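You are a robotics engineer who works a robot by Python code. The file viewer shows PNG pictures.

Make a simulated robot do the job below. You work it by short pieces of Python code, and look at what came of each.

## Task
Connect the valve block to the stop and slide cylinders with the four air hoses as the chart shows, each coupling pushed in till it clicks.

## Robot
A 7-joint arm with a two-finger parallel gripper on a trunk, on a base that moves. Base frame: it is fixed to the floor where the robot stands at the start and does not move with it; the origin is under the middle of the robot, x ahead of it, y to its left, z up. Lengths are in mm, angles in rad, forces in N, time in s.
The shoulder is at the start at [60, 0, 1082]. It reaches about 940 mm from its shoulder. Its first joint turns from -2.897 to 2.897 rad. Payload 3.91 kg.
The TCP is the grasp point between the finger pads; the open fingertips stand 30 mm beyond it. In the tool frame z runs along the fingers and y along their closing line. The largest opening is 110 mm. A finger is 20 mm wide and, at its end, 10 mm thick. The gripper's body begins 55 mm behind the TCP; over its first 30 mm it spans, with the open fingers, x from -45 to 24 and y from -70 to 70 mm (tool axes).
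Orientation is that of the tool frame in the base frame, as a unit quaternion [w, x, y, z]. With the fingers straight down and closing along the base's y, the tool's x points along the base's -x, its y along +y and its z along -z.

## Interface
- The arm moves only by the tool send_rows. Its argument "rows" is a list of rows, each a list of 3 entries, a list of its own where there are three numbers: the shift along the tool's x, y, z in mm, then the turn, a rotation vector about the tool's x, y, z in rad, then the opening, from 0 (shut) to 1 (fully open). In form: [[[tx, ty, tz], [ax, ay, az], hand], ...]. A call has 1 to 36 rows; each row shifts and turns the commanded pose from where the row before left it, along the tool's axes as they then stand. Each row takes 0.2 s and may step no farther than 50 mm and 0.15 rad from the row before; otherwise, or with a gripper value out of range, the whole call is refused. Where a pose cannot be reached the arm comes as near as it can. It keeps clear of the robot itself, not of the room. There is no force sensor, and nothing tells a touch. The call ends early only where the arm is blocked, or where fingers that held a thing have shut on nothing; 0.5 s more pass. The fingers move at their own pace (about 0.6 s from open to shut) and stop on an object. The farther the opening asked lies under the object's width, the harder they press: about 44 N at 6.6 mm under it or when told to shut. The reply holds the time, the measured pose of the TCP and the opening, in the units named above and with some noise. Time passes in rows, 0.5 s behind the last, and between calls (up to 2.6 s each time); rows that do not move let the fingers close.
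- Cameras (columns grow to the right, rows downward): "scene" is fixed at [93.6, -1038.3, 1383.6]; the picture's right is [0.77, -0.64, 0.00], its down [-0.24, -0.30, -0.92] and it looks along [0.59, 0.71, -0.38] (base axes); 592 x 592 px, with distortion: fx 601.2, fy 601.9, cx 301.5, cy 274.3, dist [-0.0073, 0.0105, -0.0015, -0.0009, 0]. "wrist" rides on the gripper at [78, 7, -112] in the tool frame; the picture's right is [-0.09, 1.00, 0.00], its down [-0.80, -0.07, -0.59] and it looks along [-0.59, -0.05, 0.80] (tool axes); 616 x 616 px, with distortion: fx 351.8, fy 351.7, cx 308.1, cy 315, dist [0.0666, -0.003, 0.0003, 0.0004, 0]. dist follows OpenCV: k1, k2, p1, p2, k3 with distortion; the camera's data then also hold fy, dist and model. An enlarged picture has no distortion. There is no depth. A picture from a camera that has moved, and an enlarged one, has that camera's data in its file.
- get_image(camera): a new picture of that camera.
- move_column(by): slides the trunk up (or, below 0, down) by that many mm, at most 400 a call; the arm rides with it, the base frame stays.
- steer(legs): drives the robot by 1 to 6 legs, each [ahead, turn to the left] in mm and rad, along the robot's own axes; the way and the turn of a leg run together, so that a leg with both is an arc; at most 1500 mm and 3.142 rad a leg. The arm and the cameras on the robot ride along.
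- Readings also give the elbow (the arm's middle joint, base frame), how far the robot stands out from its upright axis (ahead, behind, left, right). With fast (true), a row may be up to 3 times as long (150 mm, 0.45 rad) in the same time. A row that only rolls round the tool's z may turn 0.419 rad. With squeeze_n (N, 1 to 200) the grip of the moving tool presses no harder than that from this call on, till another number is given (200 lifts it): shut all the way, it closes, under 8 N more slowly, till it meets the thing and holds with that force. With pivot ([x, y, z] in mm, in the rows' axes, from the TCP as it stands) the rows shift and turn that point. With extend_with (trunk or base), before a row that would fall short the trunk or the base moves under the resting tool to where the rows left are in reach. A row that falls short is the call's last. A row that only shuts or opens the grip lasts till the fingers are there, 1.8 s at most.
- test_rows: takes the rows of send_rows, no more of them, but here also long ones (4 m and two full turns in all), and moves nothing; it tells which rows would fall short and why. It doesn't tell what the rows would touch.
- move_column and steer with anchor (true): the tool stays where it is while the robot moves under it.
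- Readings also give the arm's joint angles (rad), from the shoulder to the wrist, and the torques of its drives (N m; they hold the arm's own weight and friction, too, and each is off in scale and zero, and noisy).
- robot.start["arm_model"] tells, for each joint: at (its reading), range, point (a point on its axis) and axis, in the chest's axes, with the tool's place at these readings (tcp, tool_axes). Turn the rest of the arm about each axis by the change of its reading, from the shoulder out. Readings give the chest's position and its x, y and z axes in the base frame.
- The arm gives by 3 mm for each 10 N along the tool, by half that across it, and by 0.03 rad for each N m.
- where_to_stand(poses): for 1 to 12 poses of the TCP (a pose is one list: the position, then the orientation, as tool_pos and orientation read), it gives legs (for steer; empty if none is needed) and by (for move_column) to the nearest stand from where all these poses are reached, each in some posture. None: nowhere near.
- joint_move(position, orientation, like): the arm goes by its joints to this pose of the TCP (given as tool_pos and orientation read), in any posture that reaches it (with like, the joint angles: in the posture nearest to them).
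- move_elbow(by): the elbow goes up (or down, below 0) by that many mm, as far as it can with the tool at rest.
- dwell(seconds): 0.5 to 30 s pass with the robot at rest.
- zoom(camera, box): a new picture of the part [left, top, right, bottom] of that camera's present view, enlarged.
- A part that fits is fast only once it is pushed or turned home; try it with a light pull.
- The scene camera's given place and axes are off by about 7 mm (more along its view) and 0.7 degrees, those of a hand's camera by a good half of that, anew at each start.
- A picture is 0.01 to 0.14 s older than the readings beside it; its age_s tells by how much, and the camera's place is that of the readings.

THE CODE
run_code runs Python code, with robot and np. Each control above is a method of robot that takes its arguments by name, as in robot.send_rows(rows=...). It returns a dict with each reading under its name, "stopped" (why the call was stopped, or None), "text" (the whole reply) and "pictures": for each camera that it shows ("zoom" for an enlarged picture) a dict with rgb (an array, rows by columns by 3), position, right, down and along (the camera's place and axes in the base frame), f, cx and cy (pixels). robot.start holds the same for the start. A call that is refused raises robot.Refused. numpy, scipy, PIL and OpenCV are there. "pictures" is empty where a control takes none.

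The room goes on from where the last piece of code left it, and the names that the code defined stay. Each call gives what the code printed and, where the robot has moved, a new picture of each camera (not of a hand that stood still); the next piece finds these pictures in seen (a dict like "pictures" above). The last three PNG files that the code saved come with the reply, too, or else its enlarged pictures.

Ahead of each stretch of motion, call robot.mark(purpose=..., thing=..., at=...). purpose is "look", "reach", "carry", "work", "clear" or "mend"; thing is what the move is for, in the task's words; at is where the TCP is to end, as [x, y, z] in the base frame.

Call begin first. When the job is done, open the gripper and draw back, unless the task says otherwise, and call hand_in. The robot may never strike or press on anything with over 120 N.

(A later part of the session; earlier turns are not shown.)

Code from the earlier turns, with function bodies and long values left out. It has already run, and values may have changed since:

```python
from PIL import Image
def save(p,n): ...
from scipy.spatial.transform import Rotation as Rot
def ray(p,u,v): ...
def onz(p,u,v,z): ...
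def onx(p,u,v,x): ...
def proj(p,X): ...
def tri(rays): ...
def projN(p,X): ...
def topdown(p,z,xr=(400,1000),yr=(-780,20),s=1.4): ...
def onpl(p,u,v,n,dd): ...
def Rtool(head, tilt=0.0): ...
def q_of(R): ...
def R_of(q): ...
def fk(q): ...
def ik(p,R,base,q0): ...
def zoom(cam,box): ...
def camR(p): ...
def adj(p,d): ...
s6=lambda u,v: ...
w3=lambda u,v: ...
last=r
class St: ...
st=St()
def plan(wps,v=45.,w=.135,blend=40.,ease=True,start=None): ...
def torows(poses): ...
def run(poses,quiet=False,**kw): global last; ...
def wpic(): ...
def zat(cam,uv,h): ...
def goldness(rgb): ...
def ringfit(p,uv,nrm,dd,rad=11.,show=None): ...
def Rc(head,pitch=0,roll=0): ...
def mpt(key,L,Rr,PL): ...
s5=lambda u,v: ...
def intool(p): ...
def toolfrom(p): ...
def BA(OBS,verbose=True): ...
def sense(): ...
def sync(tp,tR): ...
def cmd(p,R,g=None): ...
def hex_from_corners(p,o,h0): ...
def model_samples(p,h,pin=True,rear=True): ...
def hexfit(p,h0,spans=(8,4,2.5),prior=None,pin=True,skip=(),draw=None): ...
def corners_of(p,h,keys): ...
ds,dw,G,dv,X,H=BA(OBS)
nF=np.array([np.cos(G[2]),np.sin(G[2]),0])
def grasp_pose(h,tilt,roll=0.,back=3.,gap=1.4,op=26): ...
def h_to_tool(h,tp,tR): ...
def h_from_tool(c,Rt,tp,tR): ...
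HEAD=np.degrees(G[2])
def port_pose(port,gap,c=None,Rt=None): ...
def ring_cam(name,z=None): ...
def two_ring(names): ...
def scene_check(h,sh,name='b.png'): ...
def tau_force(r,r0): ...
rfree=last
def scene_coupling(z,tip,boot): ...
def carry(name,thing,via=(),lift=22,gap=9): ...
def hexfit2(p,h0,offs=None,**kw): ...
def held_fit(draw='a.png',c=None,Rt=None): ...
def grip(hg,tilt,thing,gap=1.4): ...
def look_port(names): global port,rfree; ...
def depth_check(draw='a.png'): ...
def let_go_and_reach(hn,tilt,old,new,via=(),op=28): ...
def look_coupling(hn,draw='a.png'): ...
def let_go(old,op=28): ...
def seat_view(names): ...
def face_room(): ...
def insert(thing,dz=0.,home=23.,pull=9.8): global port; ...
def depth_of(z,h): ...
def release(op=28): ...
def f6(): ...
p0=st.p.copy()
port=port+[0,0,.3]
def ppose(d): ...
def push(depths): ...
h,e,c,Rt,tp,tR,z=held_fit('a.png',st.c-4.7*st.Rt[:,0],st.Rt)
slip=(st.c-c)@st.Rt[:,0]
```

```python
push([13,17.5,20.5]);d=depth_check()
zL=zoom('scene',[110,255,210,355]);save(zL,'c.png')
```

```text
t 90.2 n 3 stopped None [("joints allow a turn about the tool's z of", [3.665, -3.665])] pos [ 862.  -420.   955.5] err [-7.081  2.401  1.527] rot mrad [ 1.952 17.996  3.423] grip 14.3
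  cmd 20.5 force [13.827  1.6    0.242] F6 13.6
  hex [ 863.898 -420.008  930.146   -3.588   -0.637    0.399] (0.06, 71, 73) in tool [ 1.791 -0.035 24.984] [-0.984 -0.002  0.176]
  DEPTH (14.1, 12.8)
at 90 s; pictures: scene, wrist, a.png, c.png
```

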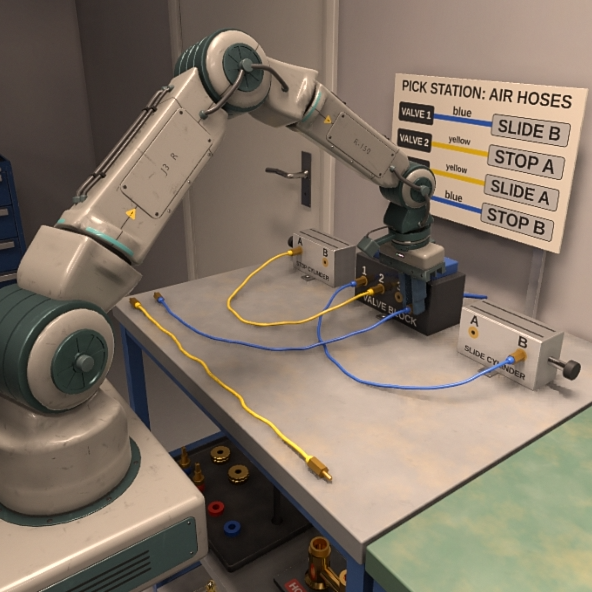

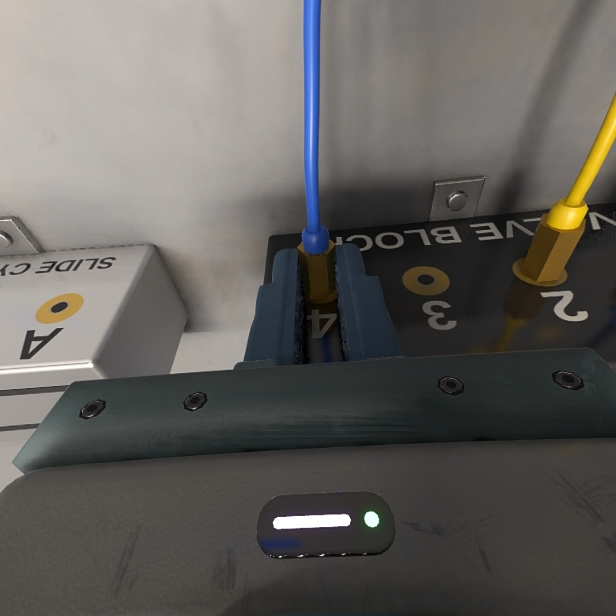

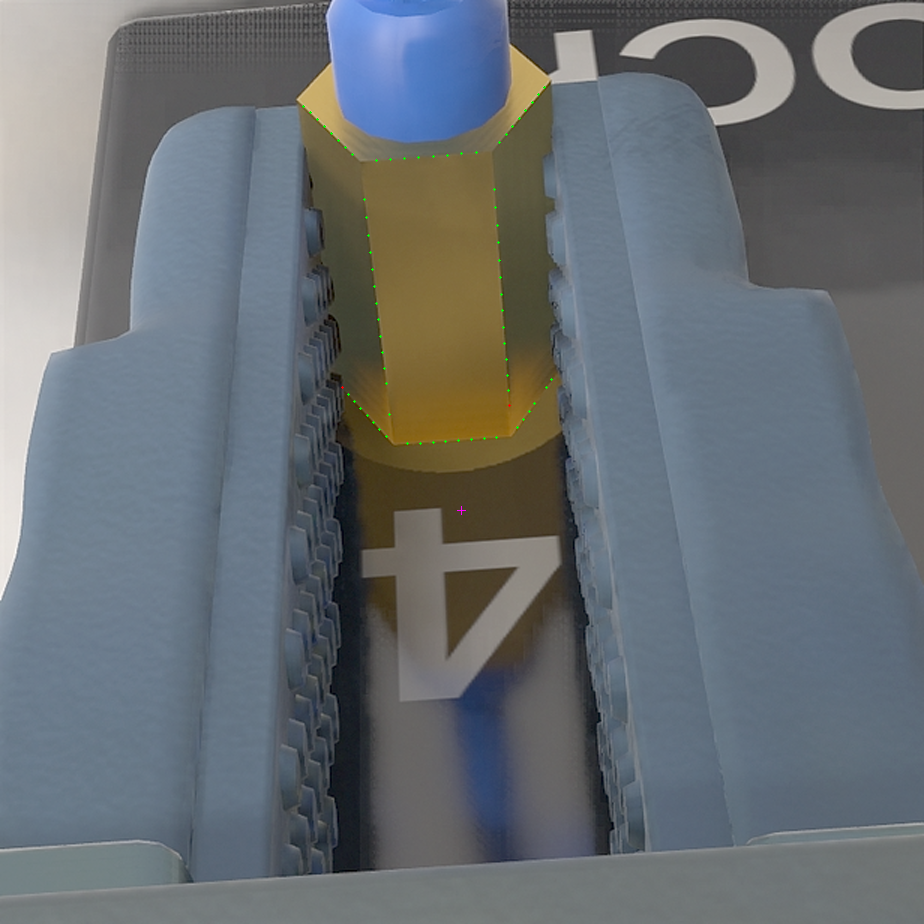

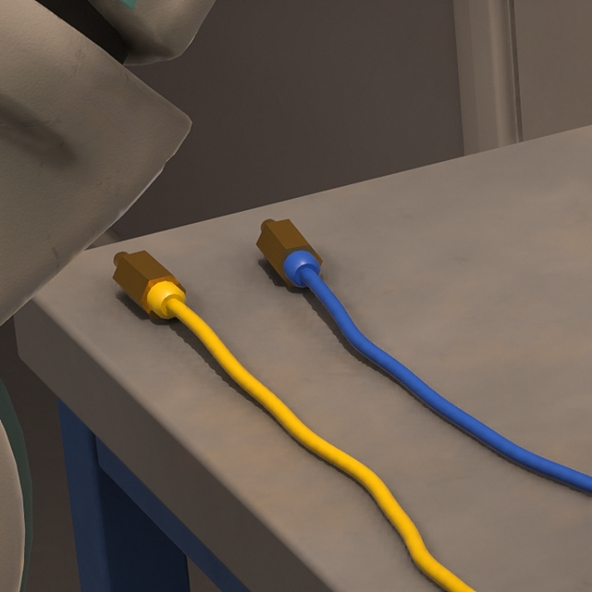

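```python
hn=scene_coupling(zL,(268,225),(307,274))
REL=12.0
def release(op=28):
    a=cmd(*port_pose(port,-REL));return [(a[0],a[1],0.),(a[0],a[1],op/110)]
r=let_go_and_reach(hn,12,'blue air hose coupling in VALVE 4','second blue air hose, left coupling')
hg,z=look_coupling(hn)
Image.fromarray(seat_view(['V1','V2','V4','SlB'])).save('b.png')
```

```text
scene [578.723 -12.484 886.081  79.241   0.      0.   ] 45.340803428490524 [578.327 -13.105 886.086  81.259   3.733  -0.101] (0.1, 49, 51)
t 91.5 n 4 stopped None [("joints allow a turn about the tool's z of", [3.665, -3.84])] pos [ 852.2 -420.1  978.6] err [-3.564  1.485  2.534] rot mrad [ 1.23  -4.411  1.469] grip 28.2
t 94.9 n 14 stopped None [("joints allow a turn about the tool's z of", [4.363, -3.316])] pos [578.7 -28.  939.6] err [-0.193 -0.046 -0.951] rot mrad [-1.162 -4.037  0.558] grip 28.2
  q [-0.897, 0.579, 0.014, 1.845, 0.185, 0.55, -0.707] tau [0.5, -18.26, 0.41, -5.41, 0.17, -0.25, -0.07] chest [184.5, -443.0, 1083.3] elbow [401.4, -265.7, 1378.8]
actual [577.135 -28.118 939.399] off [-1.758 -0.163 -1.152] dR [-5.104  0.407  3.398]
coupling [577.813 -10.46  886.333  79.222  -0.312  -0.092] (0.08, 99, 105)
V1 [-0.101 -0.    -0.279] [-3.544  0.8    0.148] (0.11, 81, 82)
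V2 [ 0.198  0.    -0.367] [-3.454  0.902  0.27 ] (0.12, 98, 98)
V4 [ 0.154 -0.    -0.064] [-3.503  0.086  0.476] (0.09, 86, 87)
SlB [-0.251  0.    -0.014] [-3.359  0.617 -4.48 ] (0.09, 101, 103)
at 95 s; pictures: scene, wrist, a.png, b.png
```

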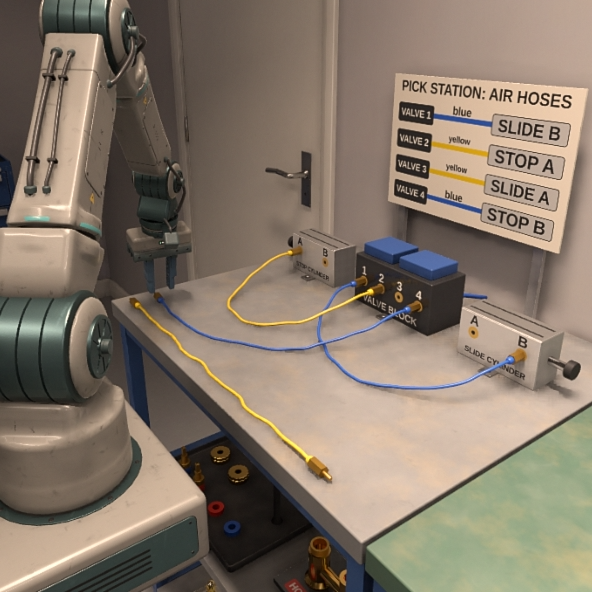

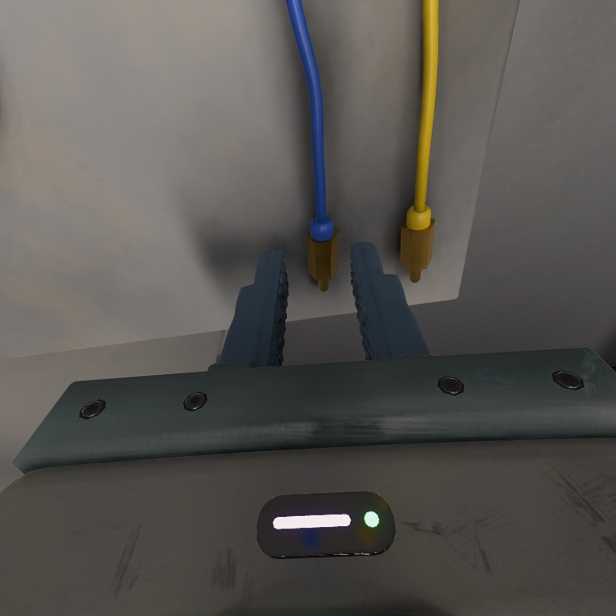

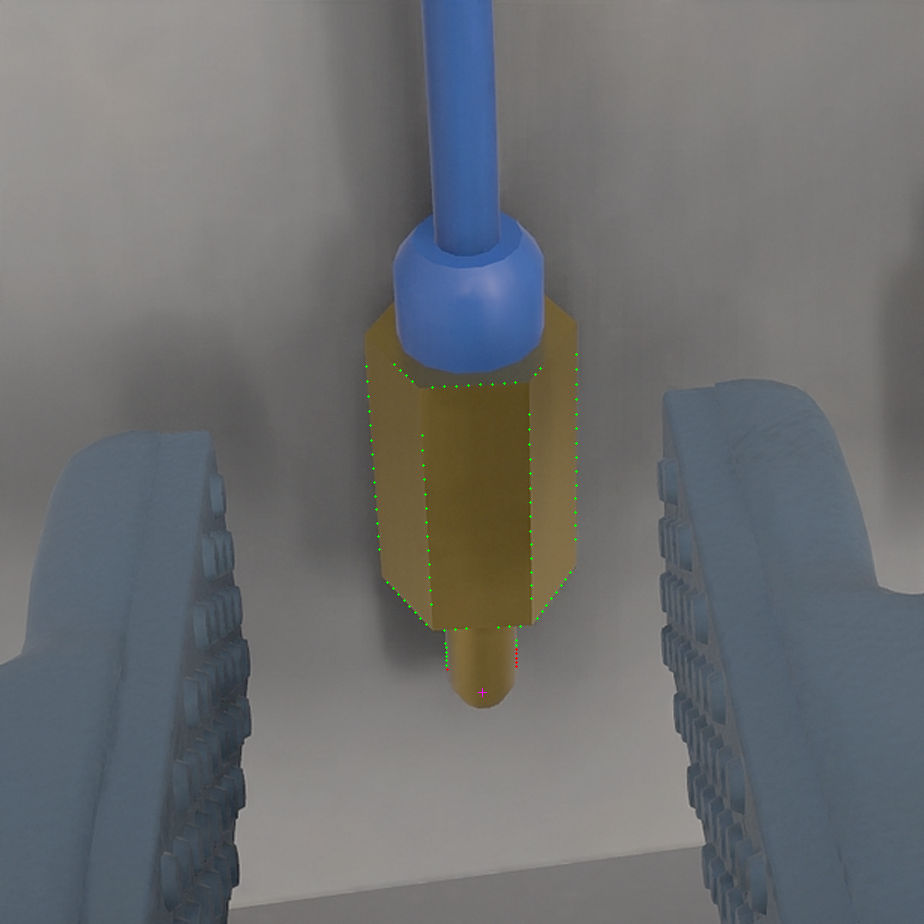

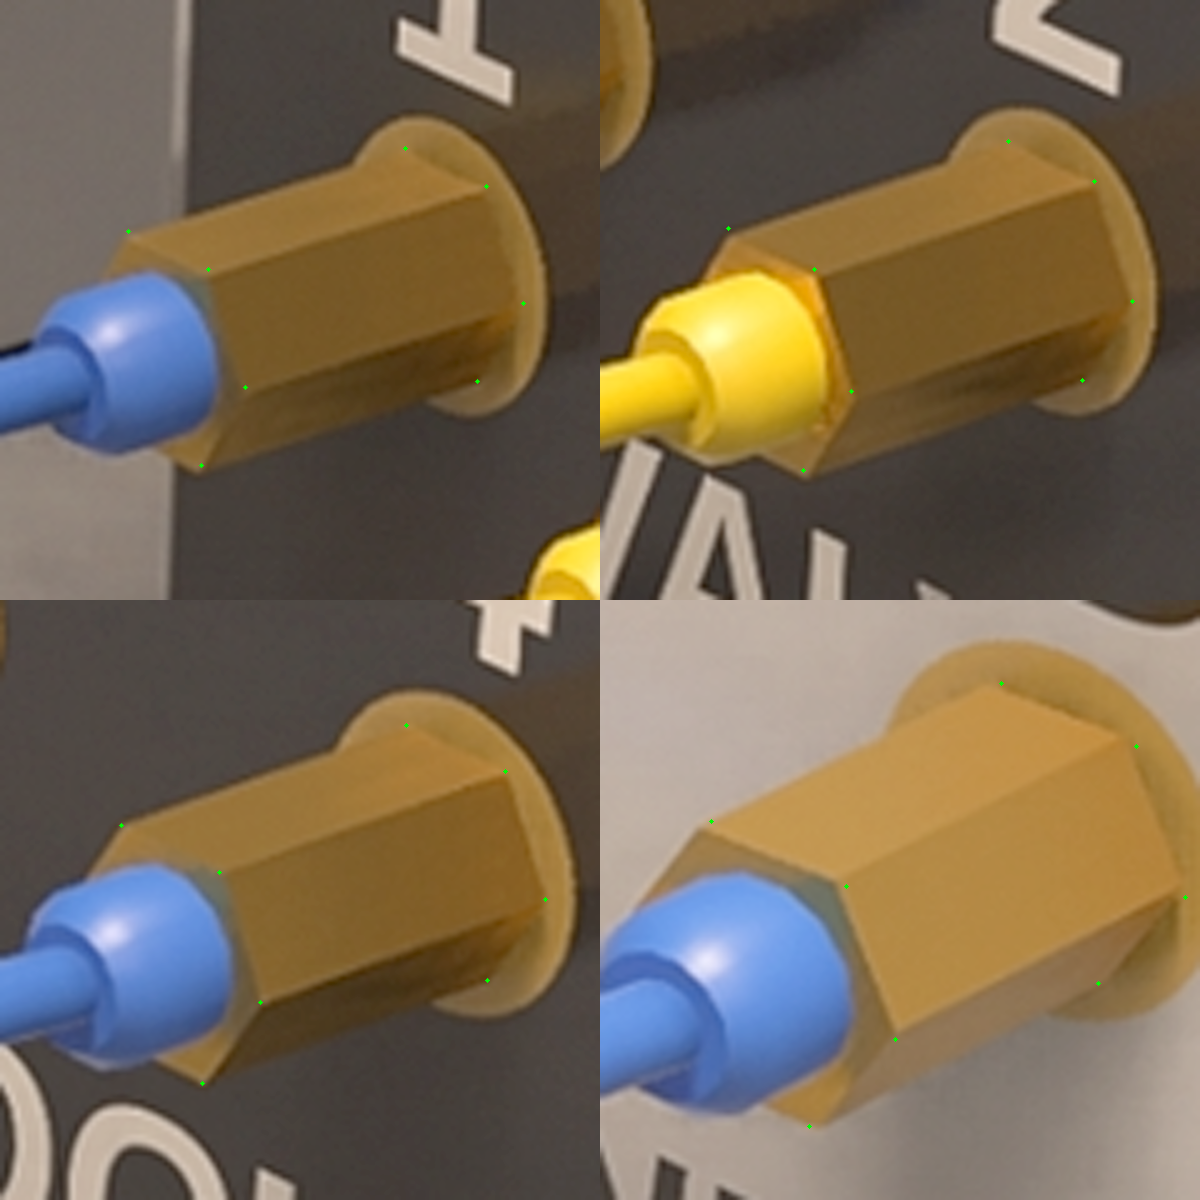

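```python
if grip(hg,12,'second blue air hose, left coupling'):
    st.off=np.array([-2.,-.3,-1.2]);st.dR=Rot.from_rotvec([.0025,.0022,.0055]).as_matrix()
    r=carry('StB','blue air hose coupling to STOP B',via=[[715,-100,1010]],gap=12)
    if r: h=look_port(['StB']);print(face_room())
```

```text
t 96.2 n 3 stopped None [("joints allow a turn about the tool's z of", [4.363, -3.316])] pos [576.8 -17.2 914.1] err [-1.185  1.428  0.825] rot mrad [-1.422 -3.255  6.008] grip 14.3
  hex [577.226  -9.621 886.514  78.883   0.39    0.534] (0.07, 73, 75) in tool [-1.262 -0.052 27.771] [-0.978 -0.007  0.207]
  planned [-2.934 -0.    26.989]
t 99.4 n 14 stopped None [("joints allow a turn about the tool's z of", [2.967, -4.014])] pos [ 848.1 -153.6  957.5] err [-0.824 -0.479  0.847] rot mrad [0.332 0.563 2.845] grip 14.3
  q [-0.803, 0.904, -0.487, 1.251, 0.353, 0.885, 0.326] tau [-0.21, -23.55, -3.03, -6.36, 0.02, -0.28, -0.07] chest [184.7, -443.0, 1082.9] elbow [489.6, -240.1, 1288.8]
  hex [ 853.491 -154.3    930.561   -3.188    0.049    0.5  ] (0.07, 72, 72) in tool [-1.108 -0.033 27.574] [-0.978  0.001  0.209]
actual [ 846.63  -153.867  957.287] off [-2.295 -0.746  0.634] dR [ 1.868 -0.619  2.895]
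  ring StB [0.801 0.954 1.022] 0.026 91
  map shift by baseline [0.875 0.949 0.961] [0. 0.]
tip-port (fwd,left,up) [-13.199  -1.331   1.076]
2.7967468950338237
at 99 s; pictures: scene, wrist, b.png, a.png, c.png
```

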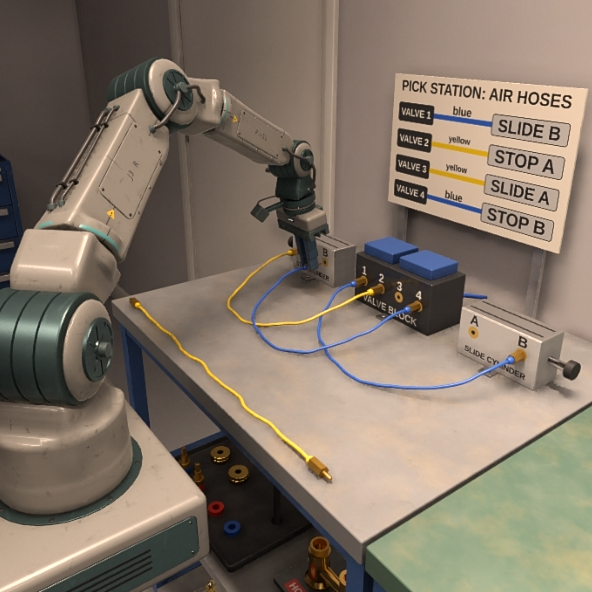

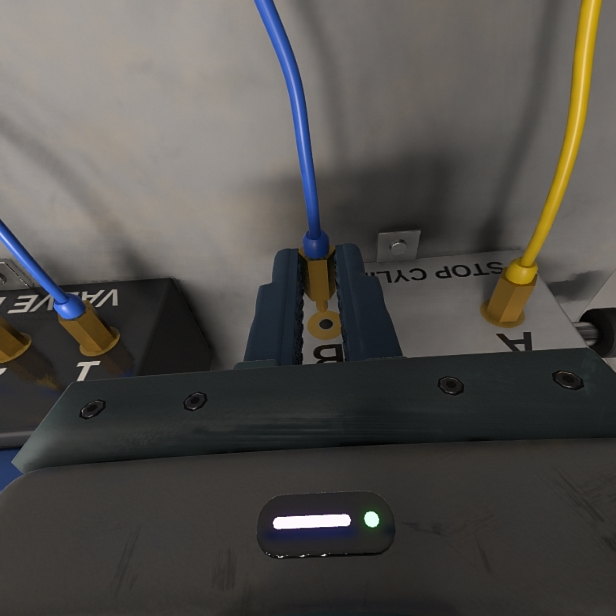

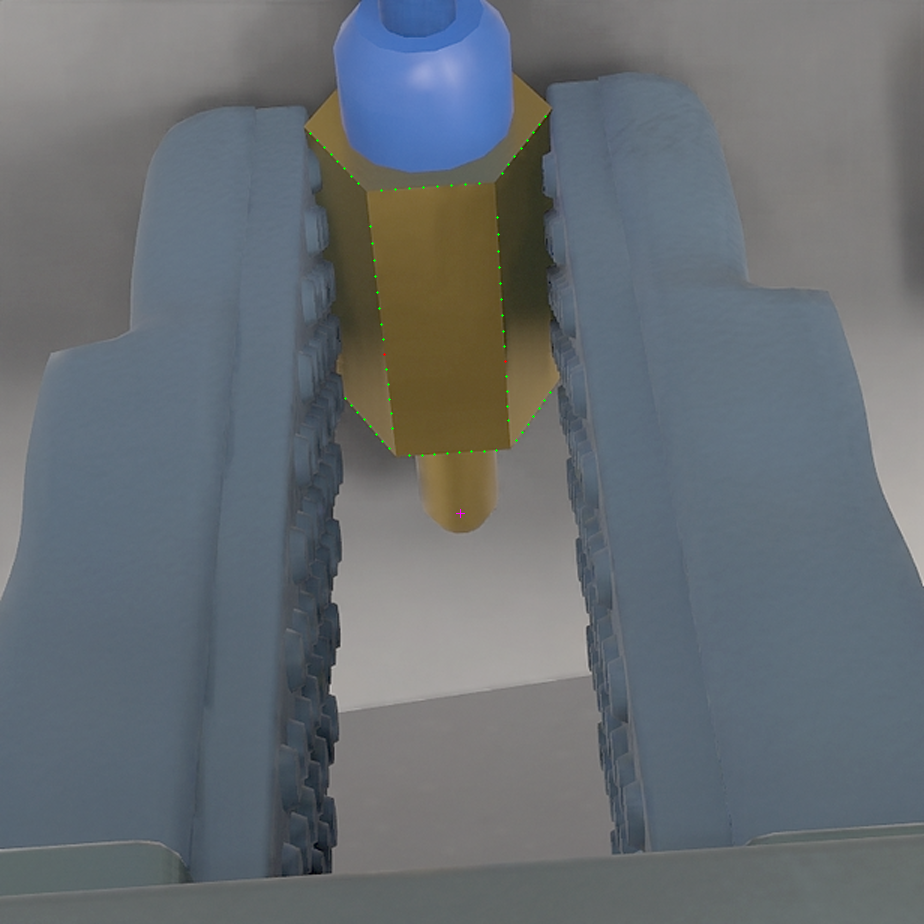

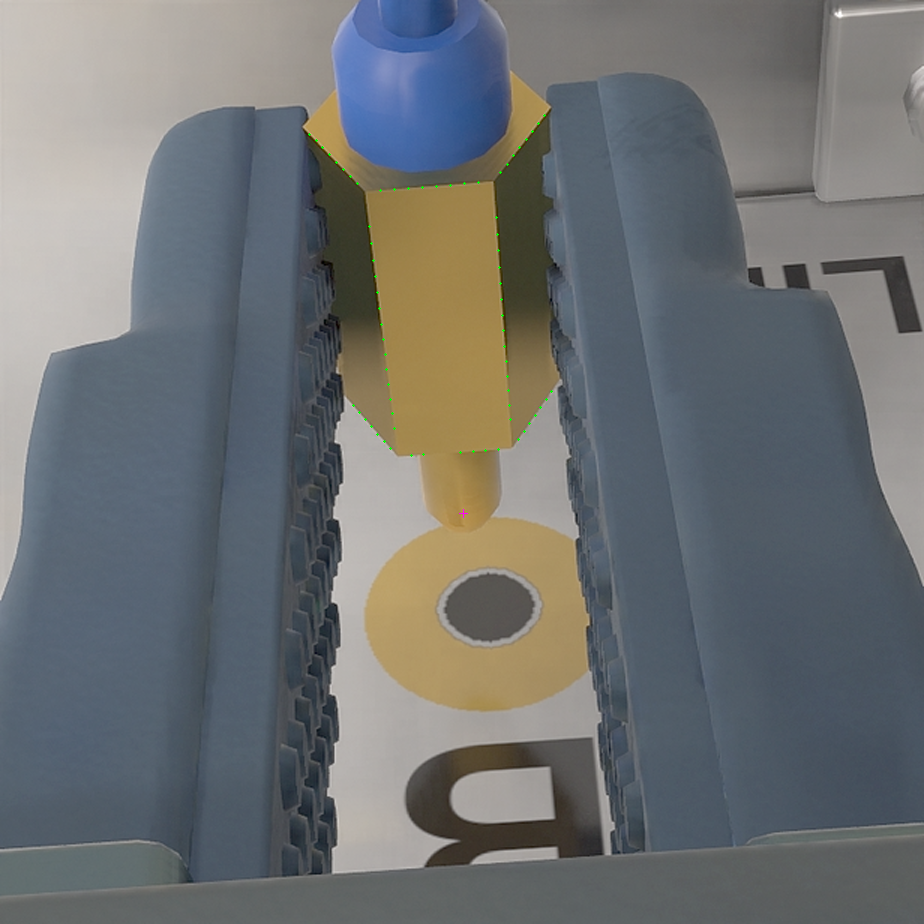

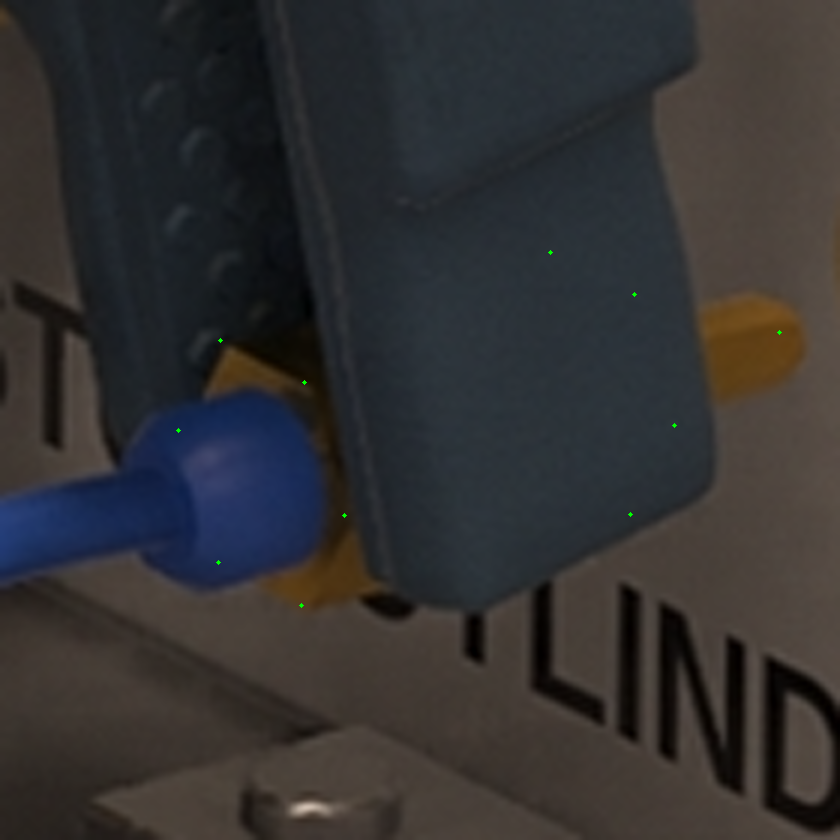

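```python
def insert(thing,dz=0.,home=22.):
    global port,REL
    port=port+[0,0,dz]
    robot.mark(purpose='work',thing=thing,at=[float(a) for a in port_pose(port,-14)[0]])
    push([-6,-2,1,4,7]);d=depth_check()
    if d<3.3 or f6()>8: print('NOT ENTERED');return False
    push([11,15,19,home]);d=depth_check();F=f6()
    if d<13.8 or F<12: print('NOT HOME');return False
    REL=home-F/1.9;pull=REL-4.5/1.9
    push([(home+REL)/2-1,REL-.3,pull]);d2=depth_check()
    return d-d2<.27
print(insert('blue air hose coupling into STOP B',dz=.4))
zz=zat('wrist',projN(adj(wpic(),dw),X['StA']-12*nF),60);save(zz,'b.png')
```

```text
t 100.7 n 5 stopped None [("joints allow a turn about the tool's z of", [2.967, -3.84])] pos [ 867.5 -153.   956.5] err [-1.7   -0.14   0.496] rot mrad [-0.657  7.713 -3.771] grip 14.3
  cmd 7 force [2.839 3.341 3.225] F6 4.8
  hex [ 873.239 -152.407  929.975   -3.974   -0.533    0.176] (0.09, 70, 71) in tool [-1.122 -0.055 27.627] [-0.977 -0.001  0.211]
  DEPTH (7.1, 25.6)
t 101.7 n 4 stopped None [("joints allow a turn about the tool's z of", [2.967, -3.84])] pos [ 873.9 -154.1  956.8] err [-10.032  -0.337   0.966] rot mrad [-10.104  27.177  -0.892] grip 14.3
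  cmd 22.0 force [20.102  8.227  0.777] F6 21.9
  hex [ 878.825 -153.605  929.151   -3.86    -1.354   -0.152] (0.13, 74, 74) in tool [-1.074 -0.079 27.662] [-0.977 -0.004  0.214]
  DEPTH (14.0, 17.2)
t 102.5 n 3 stopped None [("joints allow a turn about the tool's z of", [2.967, -3.84])] pos [ 873.9 -153.5  957. ] err [ 3.597 -0.572  0.996] rot mrad [  0.743 -10.458  -3.547] grip 14.3
  cmd 8.105263157894738 force [-7.914 -1.3    3.162] F6 -7.0
  hex [ 879.887 -152.79   928.913   -3.977    0.374    0.586] (0.06, 72, 73) in tool [-1.06  -0.042 27.564] [-0.978 -0.003  0.211]
  DEPTH (13.8, 17.1)
True
at 102 s; pictures: scene, wrist, a.png, b.png
```

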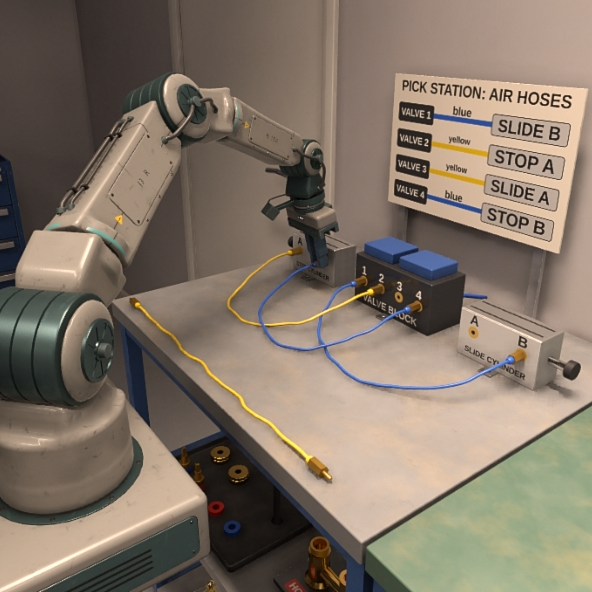

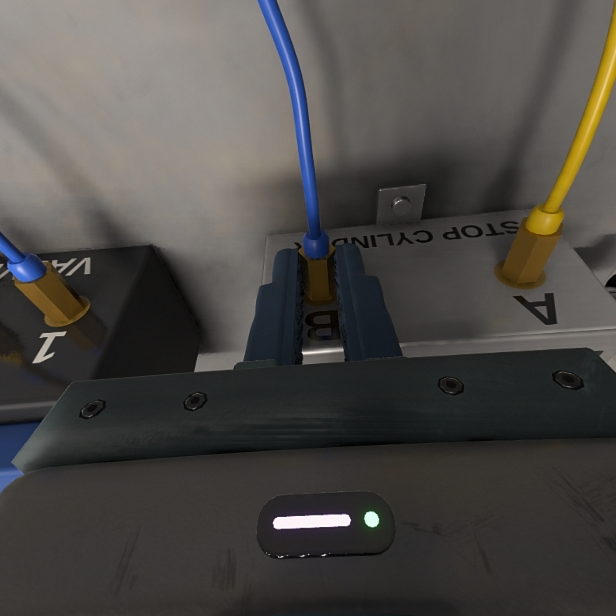

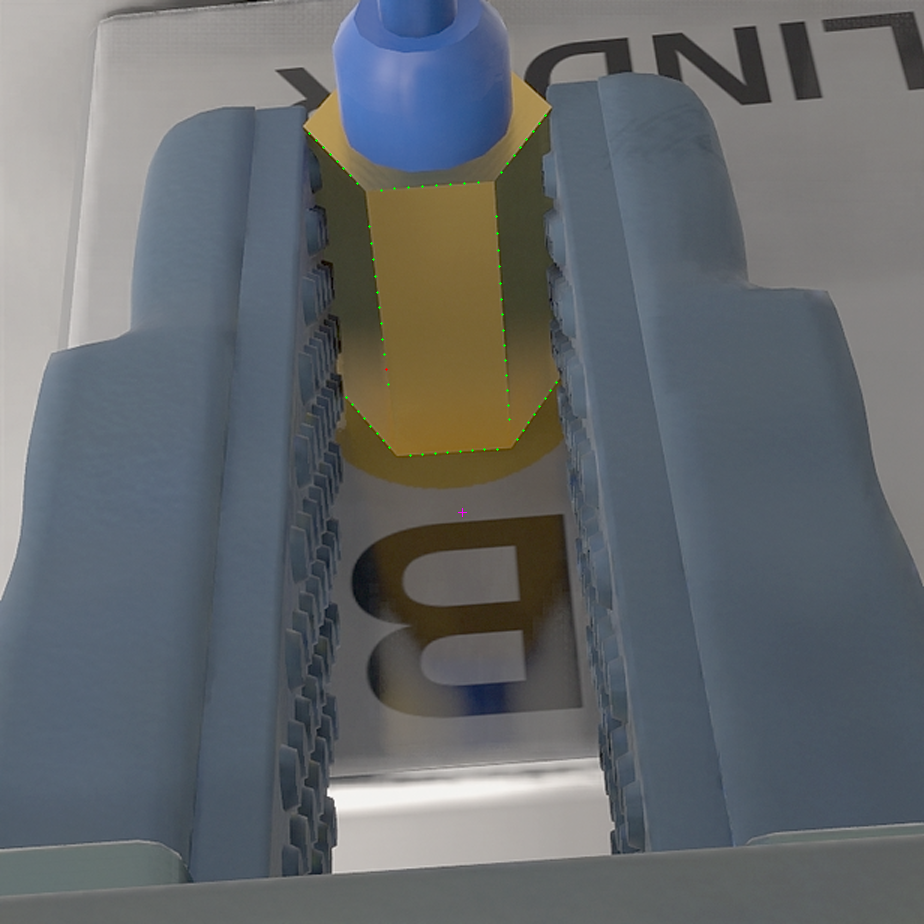

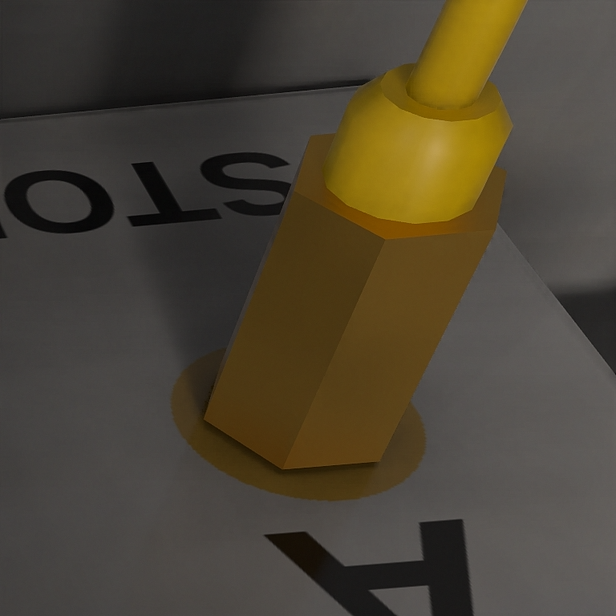

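```python
REL=11.8
let_go('blue air hose coupling in STOP B')
Rg=Rtool(HEAD,14)
def regrip_pose(hc): return hc-4*nF-23*Rg[:,2]
gp=regrip_pose(X['StA']+[.3,1.5,.8]-13*nF)
robot.mark(purpose='mend',thing='yellow air hose coupling in STOP A',at=[float(a) for a in gp])
r=run(plan([cmd(gp+[0,0,27]-3*nF,Rg)],v=30))
hg,z=look_coupling(np.r_[X['StA']+[.3,1.5,.8]-13*nF,HEAD,0,0]);print(depth_of(z,hg))
```

```text
t 104.1 n 4 stopped None [("joints allow a turn about the tool's z of", [2.967, -3.84])] pos [ 868.6 -151.4  979.2] err [-0.4    1.448  1.196] rot mrad [-1.462 -4.198  0.258] grip 28.5
t 105.9 n 5 stopped None [("joints allow a turn about the tool's z of", [2.618, -3.84])] pos [874.1 -61.5 982. ] err [-0.289  1.421  3.972] rot mrad [ 1.47  -1.     1.566] grip 28.5
  q [-0.813, 1.091, -0.487, 0.787, 0.316, 1.124, 0.52] tau [-0.22, -25.14, -2.43, -5.94, -0.02, -0.21, 0.01] chest [185.1, -442.4, 1083.3] elbow [511.0, -213.9, 1229.5]
actual [872.125 -61.494 980.162] off [-2.264  1.427  2.134] dR [ 1.598 -1.218  3.899]
coupling [900.71  -65.062 906.78   -2.595  -3.308   5.202] (0.35, 46, 56)
(10.7, 11.2)
at 106 s; pictures: scene, wrist, a.png
```

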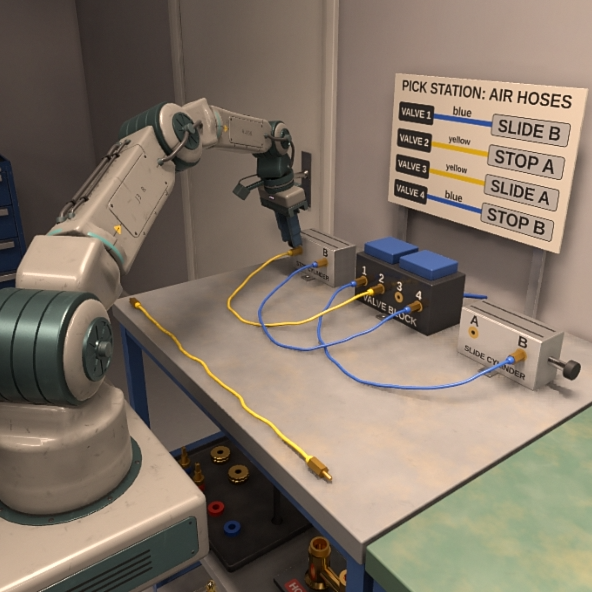

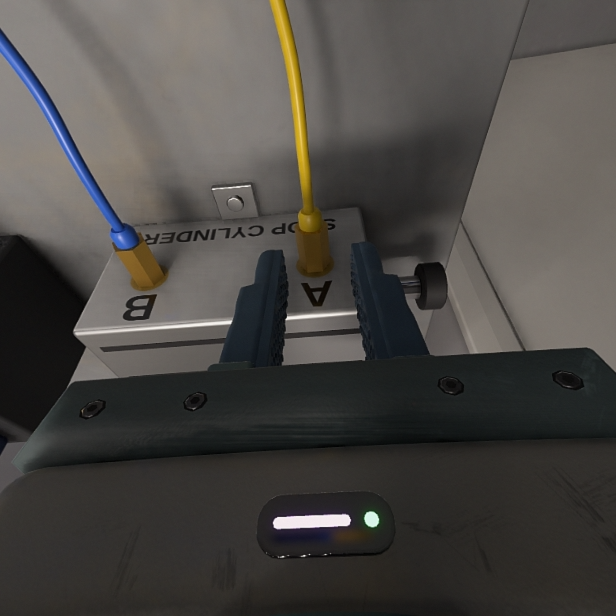

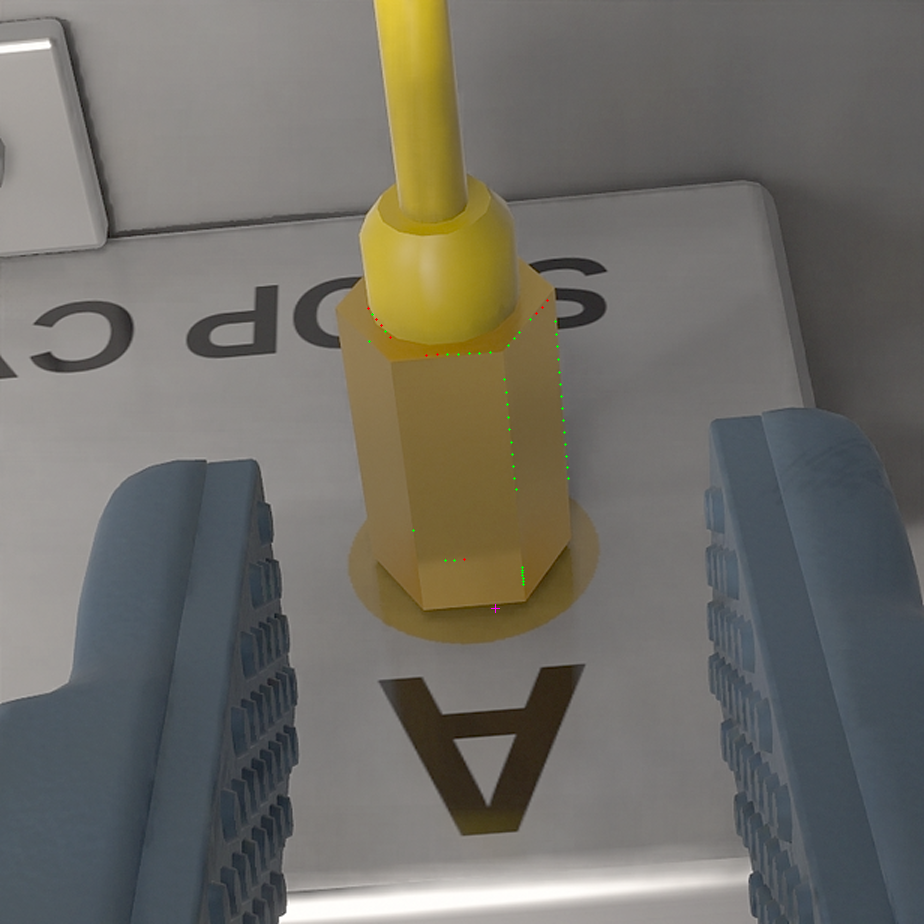

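```python
o={k:(v[0]/1.5,v[1]/1.5) for k,v in {'R3':(336,310),'R2':(393,361),'R1':(503,352),'R0':(554,291),'F3':(372,556),'F2':(424,609),'F1':(525,601),'F0':(571,540)}.items()}
h,e=hex_from_corners(adj(z,dw),o,np.r_[X['StA']-13*nF,HEAD,0,0]);hg,e=hexfit2(adj(z,dw),h,offs=[(0,0)],pin=False);d=depth_of(z,hg);print(hg,e,d,hg[:3]-X['StA'])
if e[0]<.2 and np.linalg.norm(hg[:3]-X['StA']+13*nF)<5:
    gp=regrip_pose(hg[:3]);ps=plan([cmd(gp,Rg)],v=16);ps.append((ps[-1][0],ps[-1][1],0.));rfree=last;r=run(ps)
    c,Rt=h_to_tool(hg,gp,Rg);h,e,st.c,st.Rt,tp,tR,z=held_fit('b.png',c,Rt);print(depth_of(z,h),f6(),face_room())
    robot.mark(purpose='work',thing='yellow air hose coupling into STOP A',at=[float(a) for a in gp+nF])
    pA=st.p.copy();RA=st.R.copy()
    def pushA(ds_): r=run([(pA+nF*a,RA,0.) for a in ds_],quiet=True);print('  force',tau_force(r,rfree),f6())
    pushA([3,6,8.5]);d=depth_check()
```

```text
[885.078 -64.556 928.744  -3.144   0.711   0.207] (0.06, 95, 95) (13.1, 20.3) [-12.233   2.174   0.199]
t 107.1 n 3 stopped None [("joints allow a turn about the tool's z of", [2.618, -3.84])] pos [875.5 -64.6 951. ] err [-2.296  0.798  2.072] rot mrad [ 1.2   -1.599  2.57 ] grip 14.4
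  q [-0.824, 1.126, -0.515, 0.82, 0.363, 1.068, 0.497] tau [1.36, -25.07, -3.56, -5.52, -0.35, 0.0, 0.01] chest [184.8, -443.3, 1082.8] elbow [512.6, -206.5, 1216.6]
  hex [884.232 -63.84  928.907  -2.909   0.607  -0.07 ] (0.06, 69, 69) in tool [-4.962  0.018 23.044] [-0.973  0.01   0.229]
(13.1, 25.2) -0.9 5.504404066062363
t 108.0 n 3 stopped None [("joints allow a turn about the tool's z of", [2.618, -3.84])] pos [876.  -63.3 951.3] err [-10.28    2.618   2.372] rot mrad [-2.243 14.646  2.073] grip 14.4
  force [15.886  3.48  -1.011] 14.3
  hex [885.062 -63.098 929.235  -3.489  -0.16   -0.336] (0.06, 72, 72) in tool [-4.939 -0.034 23.109] [-0.973  0.     0.23 ]
  DEPTH (13.9, 22.1)
at 108 s; pictures: scene, wrist, b.png, a.png
```

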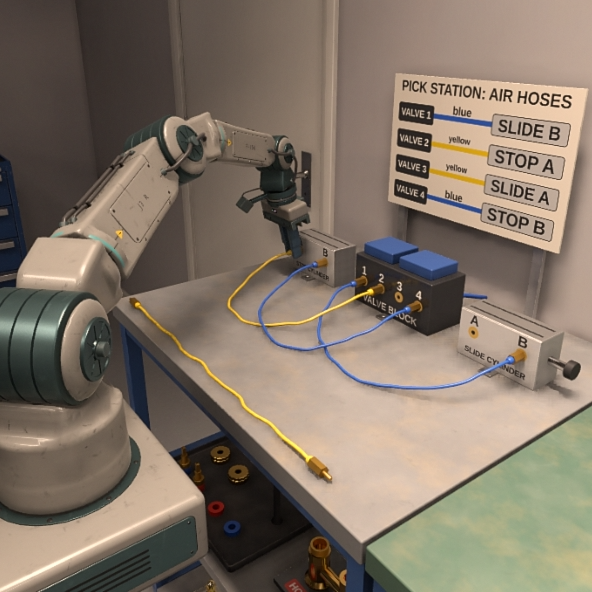

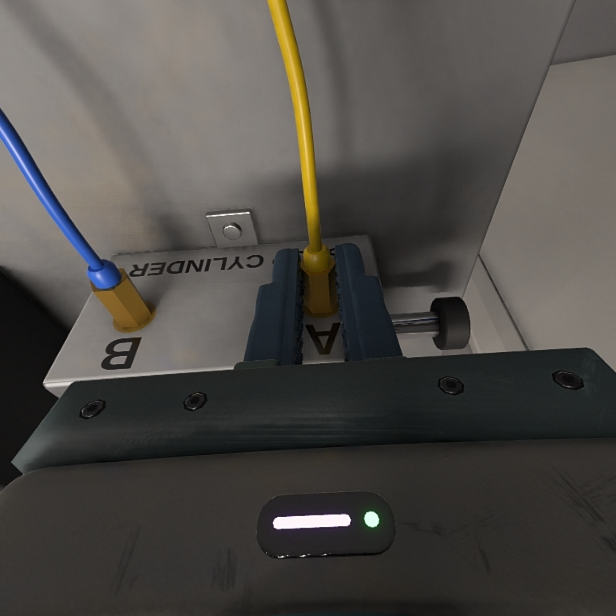

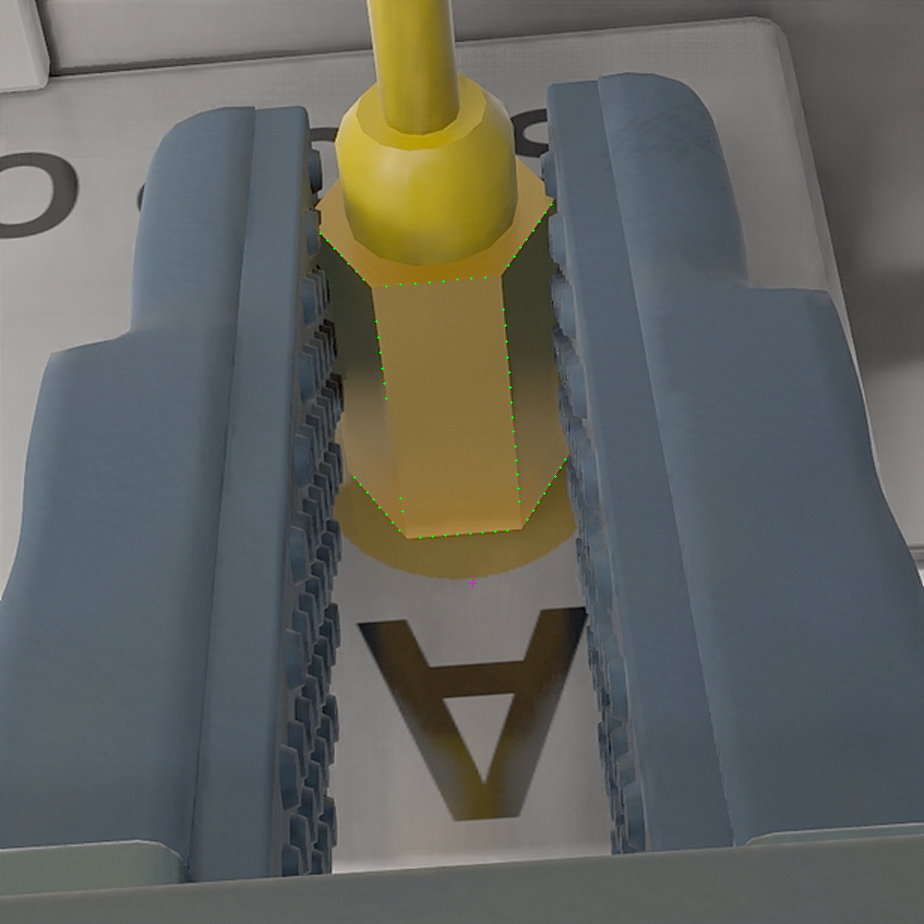

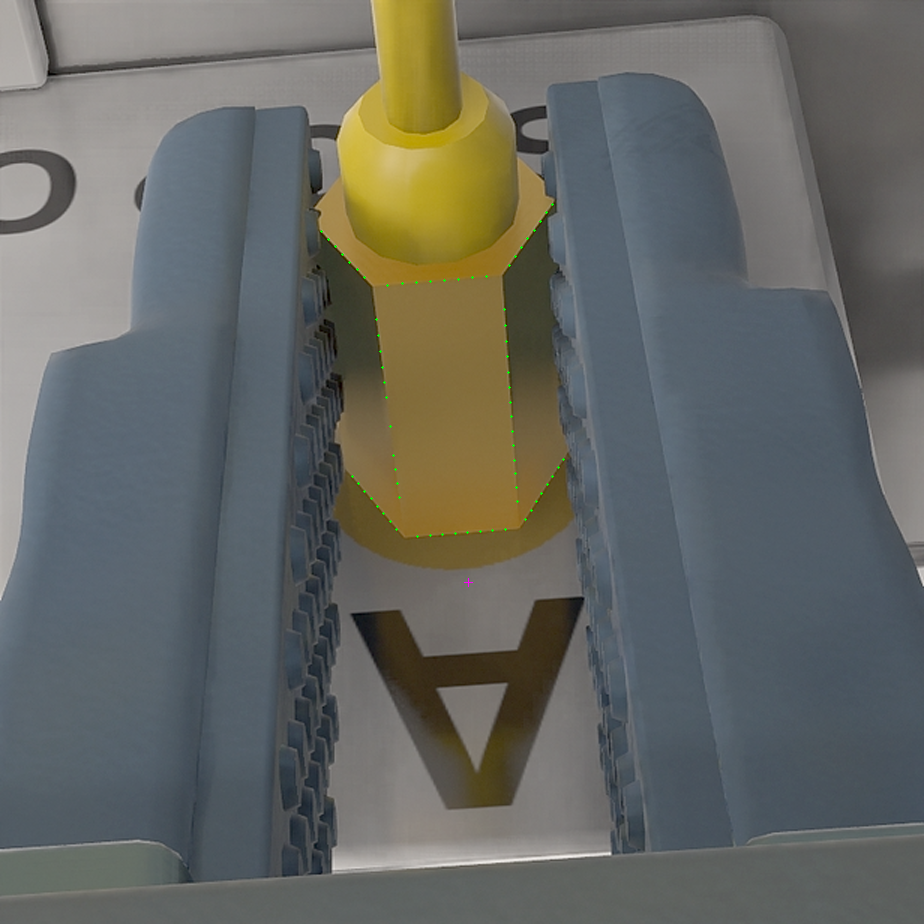

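```python
pushA([3,.5,-1.2]);d=depth_check()
zL=zoom('scene',[110,255,210,355]);hn=scene_coupling(zL,(120,258),(174,306));hn[3]=86.4;hn[4:]=0;hn[1]+=2
if d>13.65:
    robot.mark(purpose='clear',thing='yellow air hose coupling in STOP A',at=[float(a) for a in pA+[0,0,26]])
    ps=[(pA+nF*.8,RA,0.),(pA+nF*.8,RA,28/110)];ps+=plan([(pA+[0,0,26]-5*nF,None,None)],v=14,start=ps[-1]);run(ps,quiet=True)
    gp,gR=grasp_pose(hn,10);f=Rc(hn[3])[:,0]
    robot.mark(purpose='reach',thing='second yellow air hose, left coupling',at=[float(a) for a in gp])
    st.off=np.array([-1.7,0,-.5]);st.dR=Rot.from_rotvec([-.004,0,.004]).as_matrix()
    ps=plan([(st.p+[0,0,15]-nF*25,None,None),cmd(gp+[0,0,60]-f*12,gR),cmd(gp+[0,0,28]-f*4,gR)])
    print(robot.test_rows(rows=torows(ps))['text']);r=run(ps)
    hg,z=look_coupling(hn)
    Image.fromarray(seat_view(['StA','StB'])).save('b.png')
```

```text
t 108.7 n 3 stopped None [("joints allow a turn about the tool's z of", [2.618, -3.84])] pos [875.7 -63.6 950.9] err [-0.898  1.725  1.972] rot mrad [5.057 2.251 5.021] grip 14.4
  force [-0.484 -3.878  0.716] -2.4
  hex [884.592 -63.777 928.194  -3.319   0.454   0.078] (0.08, 75, 75) in tool [-4.92  -0.015 23.062] [-0.974 -0.     0.228]
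  DEPTH (13.8, 24.9)
scene [531.176  -6.34  886.081  86.679   0.      0.   ] 46.28876829028361 [531.003  -6.711 886.086  88.964   3.472   0.081] (0.05, 52, 54)
t 110.2 n 4 stopped None [("joints allow a turn about the tool's z of", [2.618, -3.84])] pos [871.3 -64.1 976.6] err [-1.505  0.992  1.672] rot mrad [2.765 0.34  6.772] grip 28.4
every row is in reach
t 113.8 n 15 stopped None [("joints allow a turn about the tool's z of", [4.363, -3.316])] pos [528.  -16.  940.3] err [-3.979  0.213  0.051] rot mrad [4.368 1.296 0.212] grip 28.4
  q [-1.004, 0.548, -0.005, 1.897, 0.192, 0.55, -0.71] tau [0.47, -16.88, 0.49, -5.7, 0.16, -0.25, -0.06] chest [185.4, -442.1, 1081.9] elbow [376.6, -258.5, 1385.4]
actual [527.747 -14.928 940.883] off [-4.232  1.285  0.634] dR [3.97  2.099 1.716]
coupling [530.806  -3.721 886.995  86.475  -0.136  -0.024] (0.07, 105, 110)
StA [-0.13   0.    -0.247] [-3.497  0.821  0.1  ] (0.04, 79, 79)
StB [-0.31  -0.     0.002] [-3.519  0.152  0.359] (0.07, 95, 98)
at 114 s; pictures: scene, wrist, a.png, b.png
```

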